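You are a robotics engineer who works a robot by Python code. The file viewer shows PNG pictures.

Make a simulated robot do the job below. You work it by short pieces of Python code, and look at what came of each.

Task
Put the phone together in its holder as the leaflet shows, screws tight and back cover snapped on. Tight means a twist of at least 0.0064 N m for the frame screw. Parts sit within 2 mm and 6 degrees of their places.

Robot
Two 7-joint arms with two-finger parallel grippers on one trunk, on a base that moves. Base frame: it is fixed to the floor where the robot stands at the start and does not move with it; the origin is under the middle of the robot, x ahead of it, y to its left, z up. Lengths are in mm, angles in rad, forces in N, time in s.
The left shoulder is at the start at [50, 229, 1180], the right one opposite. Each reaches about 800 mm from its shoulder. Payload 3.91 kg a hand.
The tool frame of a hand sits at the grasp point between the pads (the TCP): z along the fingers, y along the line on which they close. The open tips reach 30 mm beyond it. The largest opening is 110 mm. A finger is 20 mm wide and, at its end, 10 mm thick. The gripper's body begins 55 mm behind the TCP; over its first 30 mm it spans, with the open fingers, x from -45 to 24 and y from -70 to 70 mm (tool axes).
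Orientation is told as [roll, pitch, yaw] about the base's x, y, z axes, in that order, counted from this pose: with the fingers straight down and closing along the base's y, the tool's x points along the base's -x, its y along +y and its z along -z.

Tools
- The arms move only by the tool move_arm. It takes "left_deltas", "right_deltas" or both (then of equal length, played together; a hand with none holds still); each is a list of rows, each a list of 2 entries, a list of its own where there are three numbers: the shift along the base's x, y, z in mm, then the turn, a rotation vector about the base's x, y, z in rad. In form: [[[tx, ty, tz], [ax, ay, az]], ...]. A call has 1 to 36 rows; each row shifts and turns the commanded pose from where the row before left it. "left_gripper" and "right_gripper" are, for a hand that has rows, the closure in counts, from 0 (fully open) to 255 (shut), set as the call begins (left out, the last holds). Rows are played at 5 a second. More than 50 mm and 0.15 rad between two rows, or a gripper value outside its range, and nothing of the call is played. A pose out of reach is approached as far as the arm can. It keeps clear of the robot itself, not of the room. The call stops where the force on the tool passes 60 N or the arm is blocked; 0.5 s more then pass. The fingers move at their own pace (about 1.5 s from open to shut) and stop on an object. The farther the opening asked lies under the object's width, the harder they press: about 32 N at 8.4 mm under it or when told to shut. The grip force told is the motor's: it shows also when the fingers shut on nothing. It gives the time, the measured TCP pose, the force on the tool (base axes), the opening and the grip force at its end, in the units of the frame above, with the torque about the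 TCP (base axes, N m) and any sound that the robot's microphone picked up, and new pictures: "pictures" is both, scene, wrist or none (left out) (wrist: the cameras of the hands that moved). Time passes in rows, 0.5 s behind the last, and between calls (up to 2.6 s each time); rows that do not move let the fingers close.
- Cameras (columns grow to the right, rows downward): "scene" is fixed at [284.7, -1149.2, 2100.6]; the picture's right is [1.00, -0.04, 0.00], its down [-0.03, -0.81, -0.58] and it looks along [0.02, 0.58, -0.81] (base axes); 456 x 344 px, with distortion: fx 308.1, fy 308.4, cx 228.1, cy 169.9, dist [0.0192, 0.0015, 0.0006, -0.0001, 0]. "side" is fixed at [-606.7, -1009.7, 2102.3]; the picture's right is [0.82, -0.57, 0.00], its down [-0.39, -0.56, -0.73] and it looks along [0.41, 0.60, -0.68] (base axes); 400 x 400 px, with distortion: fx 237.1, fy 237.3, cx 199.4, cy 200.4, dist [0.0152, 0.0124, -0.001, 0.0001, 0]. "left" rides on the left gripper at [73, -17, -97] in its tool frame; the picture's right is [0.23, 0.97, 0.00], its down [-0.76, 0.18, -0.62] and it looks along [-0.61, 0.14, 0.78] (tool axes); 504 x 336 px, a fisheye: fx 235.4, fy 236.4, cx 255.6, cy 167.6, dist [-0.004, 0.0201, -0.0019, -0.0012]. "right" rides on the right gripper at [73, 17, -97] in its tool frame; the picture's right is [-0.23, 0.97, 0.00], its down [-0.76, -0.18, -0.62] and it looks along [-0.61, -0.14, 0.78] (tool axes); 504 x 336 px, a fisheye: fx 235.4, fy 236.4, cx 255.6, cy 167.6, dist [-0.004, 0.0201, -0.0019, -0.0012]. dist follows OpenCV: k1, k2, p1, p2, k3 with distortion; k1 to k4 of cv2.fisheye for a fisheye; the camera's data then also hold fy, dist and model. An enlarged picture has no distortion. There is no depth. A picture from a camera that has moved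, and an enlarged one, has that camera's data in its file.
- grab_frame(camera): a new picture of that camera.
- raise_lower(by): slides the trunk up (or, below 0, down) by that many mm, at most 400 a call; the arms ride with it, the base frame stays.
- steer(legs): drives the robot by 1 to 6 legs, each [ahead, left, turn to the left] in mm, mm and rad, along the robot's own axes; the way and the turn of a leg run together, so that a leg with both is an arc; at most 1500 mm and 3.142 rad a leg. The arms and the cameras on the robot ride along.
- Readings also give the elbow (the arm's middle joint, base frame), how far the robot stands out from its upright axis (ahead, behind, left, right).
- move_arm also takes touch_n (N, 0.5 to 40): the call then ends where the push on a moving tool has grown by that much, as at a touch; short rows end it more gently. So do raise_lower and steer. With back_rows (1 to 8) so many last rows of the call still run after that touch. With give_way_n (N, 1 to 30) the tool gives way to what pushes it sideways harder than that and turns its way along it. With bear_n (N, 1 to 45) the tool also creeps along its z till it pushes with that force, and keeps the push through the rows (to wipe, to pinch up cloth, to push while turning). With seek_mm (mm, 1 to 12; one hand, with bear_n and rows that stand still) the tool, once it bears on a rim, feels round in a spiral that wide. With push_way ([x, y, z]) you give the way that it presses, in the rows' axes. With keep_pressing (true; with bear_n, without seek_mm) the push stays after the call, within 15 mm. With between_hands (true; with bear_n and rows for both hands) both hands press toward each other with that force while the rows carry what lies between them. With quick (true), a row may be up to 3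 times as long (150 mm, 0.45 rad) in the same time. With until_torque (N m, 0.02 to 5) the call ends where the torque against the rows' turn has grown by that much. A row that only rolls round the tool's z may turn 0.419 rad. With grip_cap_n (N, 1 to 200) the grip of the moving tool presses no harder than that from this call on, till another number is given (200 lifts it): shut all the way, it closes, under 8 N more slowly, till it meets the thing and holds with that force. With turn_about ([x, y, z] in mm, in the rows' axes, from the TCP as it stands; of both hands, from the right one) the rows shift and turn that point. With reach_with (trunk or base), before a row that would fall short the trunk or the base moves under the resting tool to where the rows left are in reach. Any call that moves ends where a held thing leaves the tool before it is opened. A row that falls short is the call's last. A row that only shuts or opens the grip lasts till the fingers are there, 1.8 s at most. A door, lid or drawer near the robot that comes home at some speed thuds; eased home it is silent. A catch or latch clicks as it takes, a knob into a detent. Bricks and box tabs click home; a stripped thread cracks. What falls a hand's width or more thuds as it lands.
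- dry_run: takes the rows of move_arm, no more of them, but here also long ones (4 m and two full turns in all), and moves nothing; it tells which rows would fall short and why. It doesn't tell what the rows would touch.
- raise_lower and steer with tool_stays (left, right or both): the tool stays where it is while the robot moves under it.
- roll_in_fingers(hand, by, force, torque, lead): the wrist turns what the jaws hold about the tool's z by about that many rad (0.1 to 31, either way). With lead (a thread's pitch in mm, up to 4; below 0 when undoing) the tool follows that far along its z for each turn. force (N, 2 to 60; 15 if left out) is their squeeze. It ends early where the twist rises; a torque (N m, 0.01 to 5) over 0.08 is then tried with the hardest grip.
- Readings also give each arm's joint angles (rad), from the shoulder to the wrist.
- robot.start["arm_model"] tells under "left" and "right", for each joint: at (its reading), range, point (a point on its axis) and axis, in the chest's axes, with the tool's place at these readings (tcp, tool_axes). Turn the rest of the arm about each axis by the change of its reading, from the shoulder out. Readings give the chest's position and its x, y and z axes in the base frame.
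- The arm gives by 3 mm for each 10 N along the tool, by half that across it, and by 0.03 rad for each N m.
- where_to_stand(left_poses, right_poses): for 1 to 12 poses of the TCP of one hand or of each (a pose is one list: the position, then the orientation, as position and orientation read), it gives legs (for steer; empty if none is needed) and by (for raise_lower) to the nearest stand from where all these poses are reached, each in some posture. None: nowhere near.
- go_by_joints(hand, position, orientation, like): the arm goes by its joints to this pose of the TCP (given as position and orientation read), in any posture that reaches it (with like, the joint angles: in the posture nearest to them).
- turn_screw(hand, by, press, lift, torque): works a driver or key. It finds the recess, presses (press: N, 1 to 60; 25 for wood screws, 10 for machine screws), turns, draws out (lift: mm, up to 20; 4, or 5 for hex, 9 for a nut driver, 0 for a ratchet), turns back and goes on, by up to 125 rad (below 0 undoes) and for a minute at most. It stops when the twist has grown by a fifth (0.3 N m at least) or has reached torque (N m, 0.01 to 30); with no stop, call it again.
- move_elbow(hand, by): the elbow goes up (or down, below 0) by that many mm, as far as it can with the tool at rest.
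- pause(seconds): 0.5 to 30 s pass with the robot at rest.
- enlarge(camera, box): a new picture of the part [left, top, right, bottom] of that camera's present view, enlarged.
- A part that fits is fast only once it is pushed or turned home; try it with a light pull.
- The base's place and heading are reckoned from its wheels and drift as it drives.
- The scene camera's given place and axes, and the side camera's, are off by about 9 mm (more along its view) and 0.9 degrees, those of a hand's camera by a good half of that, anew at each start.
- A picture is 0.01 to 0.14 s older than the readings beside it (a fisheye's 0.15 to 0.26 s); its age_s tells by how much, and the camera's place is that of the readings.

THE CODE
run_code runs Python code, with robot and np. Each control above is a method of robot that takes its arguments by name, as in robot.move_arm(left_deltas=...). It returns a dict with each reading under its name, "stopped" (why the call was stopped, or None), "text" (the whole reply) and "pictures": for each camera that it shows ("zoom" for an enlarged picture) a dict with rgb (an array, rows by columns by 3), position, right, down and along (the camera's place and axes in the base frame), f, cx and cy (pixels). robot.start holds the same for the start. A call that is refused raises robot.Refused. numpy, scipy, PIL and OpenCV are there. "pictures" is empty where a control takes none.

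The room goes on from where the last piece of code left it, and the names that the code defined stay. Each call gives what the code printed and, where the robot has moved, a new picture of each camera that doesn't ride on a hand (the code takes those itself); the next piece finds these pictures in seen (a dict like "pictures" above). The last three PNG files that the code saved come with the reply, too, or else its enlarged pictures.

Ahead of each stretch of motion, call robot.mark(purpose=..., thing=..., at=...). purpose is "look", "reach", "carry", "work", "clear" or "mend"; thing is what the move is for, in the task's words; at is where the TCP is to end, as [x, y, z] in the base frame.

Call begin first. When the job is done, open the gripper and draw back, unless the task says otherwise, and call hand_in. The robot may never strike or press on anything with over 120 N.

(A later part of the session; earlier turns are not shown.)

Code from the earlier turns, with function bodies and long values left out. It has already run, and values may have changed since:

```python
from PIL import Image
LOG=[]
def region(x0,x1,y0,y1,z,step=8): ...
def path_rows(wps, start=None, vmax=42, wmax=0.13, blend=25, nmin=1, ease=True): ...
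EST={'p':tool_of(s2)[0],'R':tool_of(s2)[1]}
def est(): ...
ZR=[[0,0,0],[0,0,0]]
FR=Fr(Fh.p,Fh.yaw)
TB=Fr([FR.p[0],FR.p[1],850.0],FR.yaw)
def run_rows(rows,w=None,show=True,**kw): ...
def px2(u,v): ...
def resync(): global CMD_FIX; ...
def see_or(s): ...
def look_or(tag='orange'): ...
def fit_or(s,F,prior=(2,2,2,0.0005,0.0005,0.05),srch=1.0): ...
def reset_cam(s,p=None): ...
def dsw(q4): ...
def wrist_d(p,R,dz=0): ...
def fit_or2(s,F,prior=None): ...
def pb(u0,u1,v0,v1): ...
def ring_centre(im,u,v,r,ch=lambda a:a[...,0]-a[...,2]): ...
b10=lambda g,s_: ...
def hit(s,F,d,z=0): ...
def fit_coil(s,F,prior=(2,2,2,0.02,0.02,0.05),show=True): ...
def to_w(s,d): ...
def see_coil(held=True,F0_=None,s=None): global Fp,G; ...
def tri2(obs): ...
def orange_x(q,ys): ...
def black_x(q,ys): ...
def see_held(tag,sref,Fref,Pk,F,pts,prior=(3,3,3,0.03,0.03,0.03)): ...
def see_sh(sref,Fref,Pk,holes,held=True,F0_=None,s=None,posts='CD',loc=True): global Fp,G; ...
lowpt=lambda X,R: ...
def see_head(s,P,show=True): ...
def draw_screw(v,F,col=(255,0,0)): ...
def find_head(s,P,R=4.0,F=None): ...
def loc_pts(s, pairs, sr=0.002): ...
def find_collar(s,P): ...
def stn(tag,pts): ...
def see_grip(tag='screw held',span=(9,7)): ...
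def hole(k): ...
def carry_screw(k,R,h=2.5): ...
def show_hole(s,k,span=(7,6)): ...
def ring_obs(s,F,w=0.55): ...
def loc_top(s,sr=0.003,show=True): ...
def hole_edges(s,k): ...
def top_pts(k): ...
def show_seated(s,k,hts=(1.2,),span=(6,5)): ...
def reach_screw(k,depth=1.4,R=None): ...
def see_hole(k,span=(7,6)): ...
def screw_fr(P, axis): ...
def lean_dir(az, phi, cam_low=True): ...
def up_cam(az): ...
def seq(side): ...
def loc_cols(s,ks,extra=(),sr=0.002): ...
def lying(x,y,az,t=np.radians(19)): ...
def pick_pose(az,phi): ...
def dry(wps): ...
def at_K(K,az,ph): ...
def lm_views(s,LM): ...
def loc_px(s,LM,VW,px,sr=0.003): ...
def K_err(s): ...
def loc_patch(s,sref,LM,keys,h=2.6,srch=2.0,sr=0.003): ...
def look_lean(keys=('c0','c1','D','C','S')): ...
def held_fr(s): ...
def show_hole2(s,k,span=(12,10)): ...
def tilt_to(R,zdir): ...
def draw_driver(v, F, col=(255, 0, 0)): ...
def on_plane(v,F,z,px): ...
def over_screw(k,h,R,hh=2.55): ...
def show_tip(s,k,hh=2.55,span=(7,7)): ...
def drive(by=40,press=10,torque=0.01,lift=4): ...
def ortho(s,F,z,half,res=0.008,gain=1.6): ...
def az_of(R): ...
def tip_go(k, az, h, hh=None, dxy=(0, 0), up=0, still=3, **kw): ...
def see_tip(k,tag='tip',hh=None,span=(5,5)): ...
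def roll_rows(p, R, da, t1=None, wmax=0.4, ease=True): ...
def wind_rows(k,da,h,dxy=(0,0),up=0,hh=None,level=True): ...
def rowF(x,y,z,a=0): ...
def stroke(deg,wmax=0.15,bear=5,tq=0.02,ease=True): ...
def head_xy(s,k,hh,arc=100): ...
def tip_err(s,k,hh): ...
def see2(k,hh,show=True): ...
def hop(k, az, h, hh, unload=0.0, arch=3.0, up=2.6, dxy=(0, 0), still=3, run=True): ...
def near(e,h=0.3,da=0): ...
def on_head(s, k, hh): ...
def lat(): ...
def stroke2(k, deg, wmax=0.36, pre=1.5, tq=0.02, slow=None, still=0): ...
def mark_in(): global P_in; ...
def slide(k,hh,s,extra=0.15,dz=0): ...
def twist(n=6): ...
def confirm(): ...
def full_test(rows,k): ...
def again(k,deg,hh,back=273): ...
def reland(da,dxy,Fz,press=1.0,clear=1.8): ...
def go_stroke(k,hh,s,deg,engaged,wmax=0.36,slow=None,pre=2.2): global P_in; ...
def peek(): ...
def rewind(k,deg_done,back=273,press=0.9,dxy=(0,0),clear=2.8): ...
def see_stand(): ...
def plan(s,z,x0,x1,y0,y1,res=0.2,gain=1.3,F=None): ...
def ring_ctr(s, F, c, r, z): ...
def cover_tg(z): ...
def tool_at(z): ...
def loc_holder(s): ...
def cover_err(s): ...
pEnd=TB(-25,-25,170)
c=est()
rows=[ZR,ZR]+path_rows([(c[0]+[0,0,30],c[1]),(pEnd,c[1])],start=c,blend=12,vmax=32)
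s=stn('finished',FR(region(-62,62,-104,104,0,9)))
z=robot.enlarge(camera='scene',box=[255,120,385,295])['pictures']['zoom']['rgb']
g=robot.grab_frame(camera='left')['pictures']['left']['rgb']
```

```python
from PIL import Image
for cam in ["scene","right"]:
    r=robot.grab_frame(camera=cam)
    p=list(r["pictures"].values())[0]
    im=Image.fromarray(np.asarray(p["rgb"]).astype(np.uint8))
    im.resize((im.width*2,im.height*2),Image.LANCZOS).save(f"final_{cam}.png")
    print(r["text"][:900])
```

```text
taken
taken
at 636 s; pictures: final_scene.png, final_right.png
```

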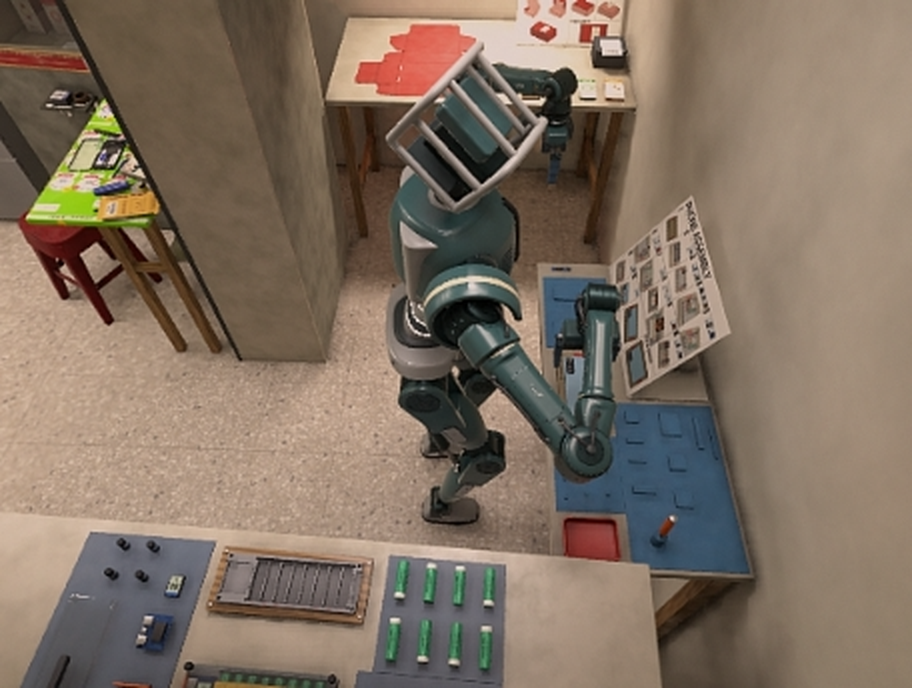

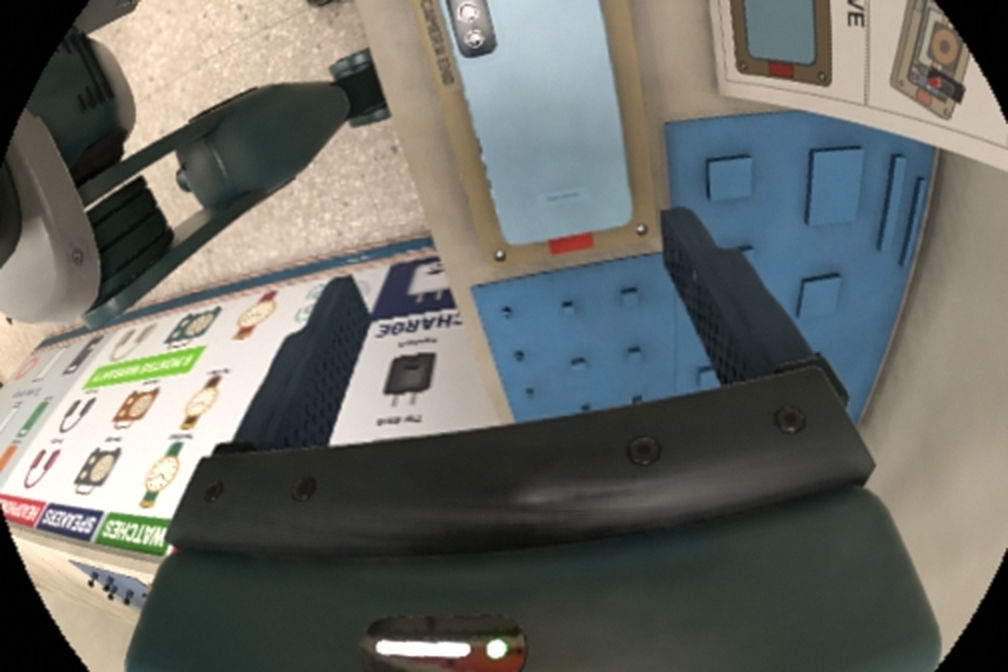

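Request:
hand_in()

```text
Handed in.
```

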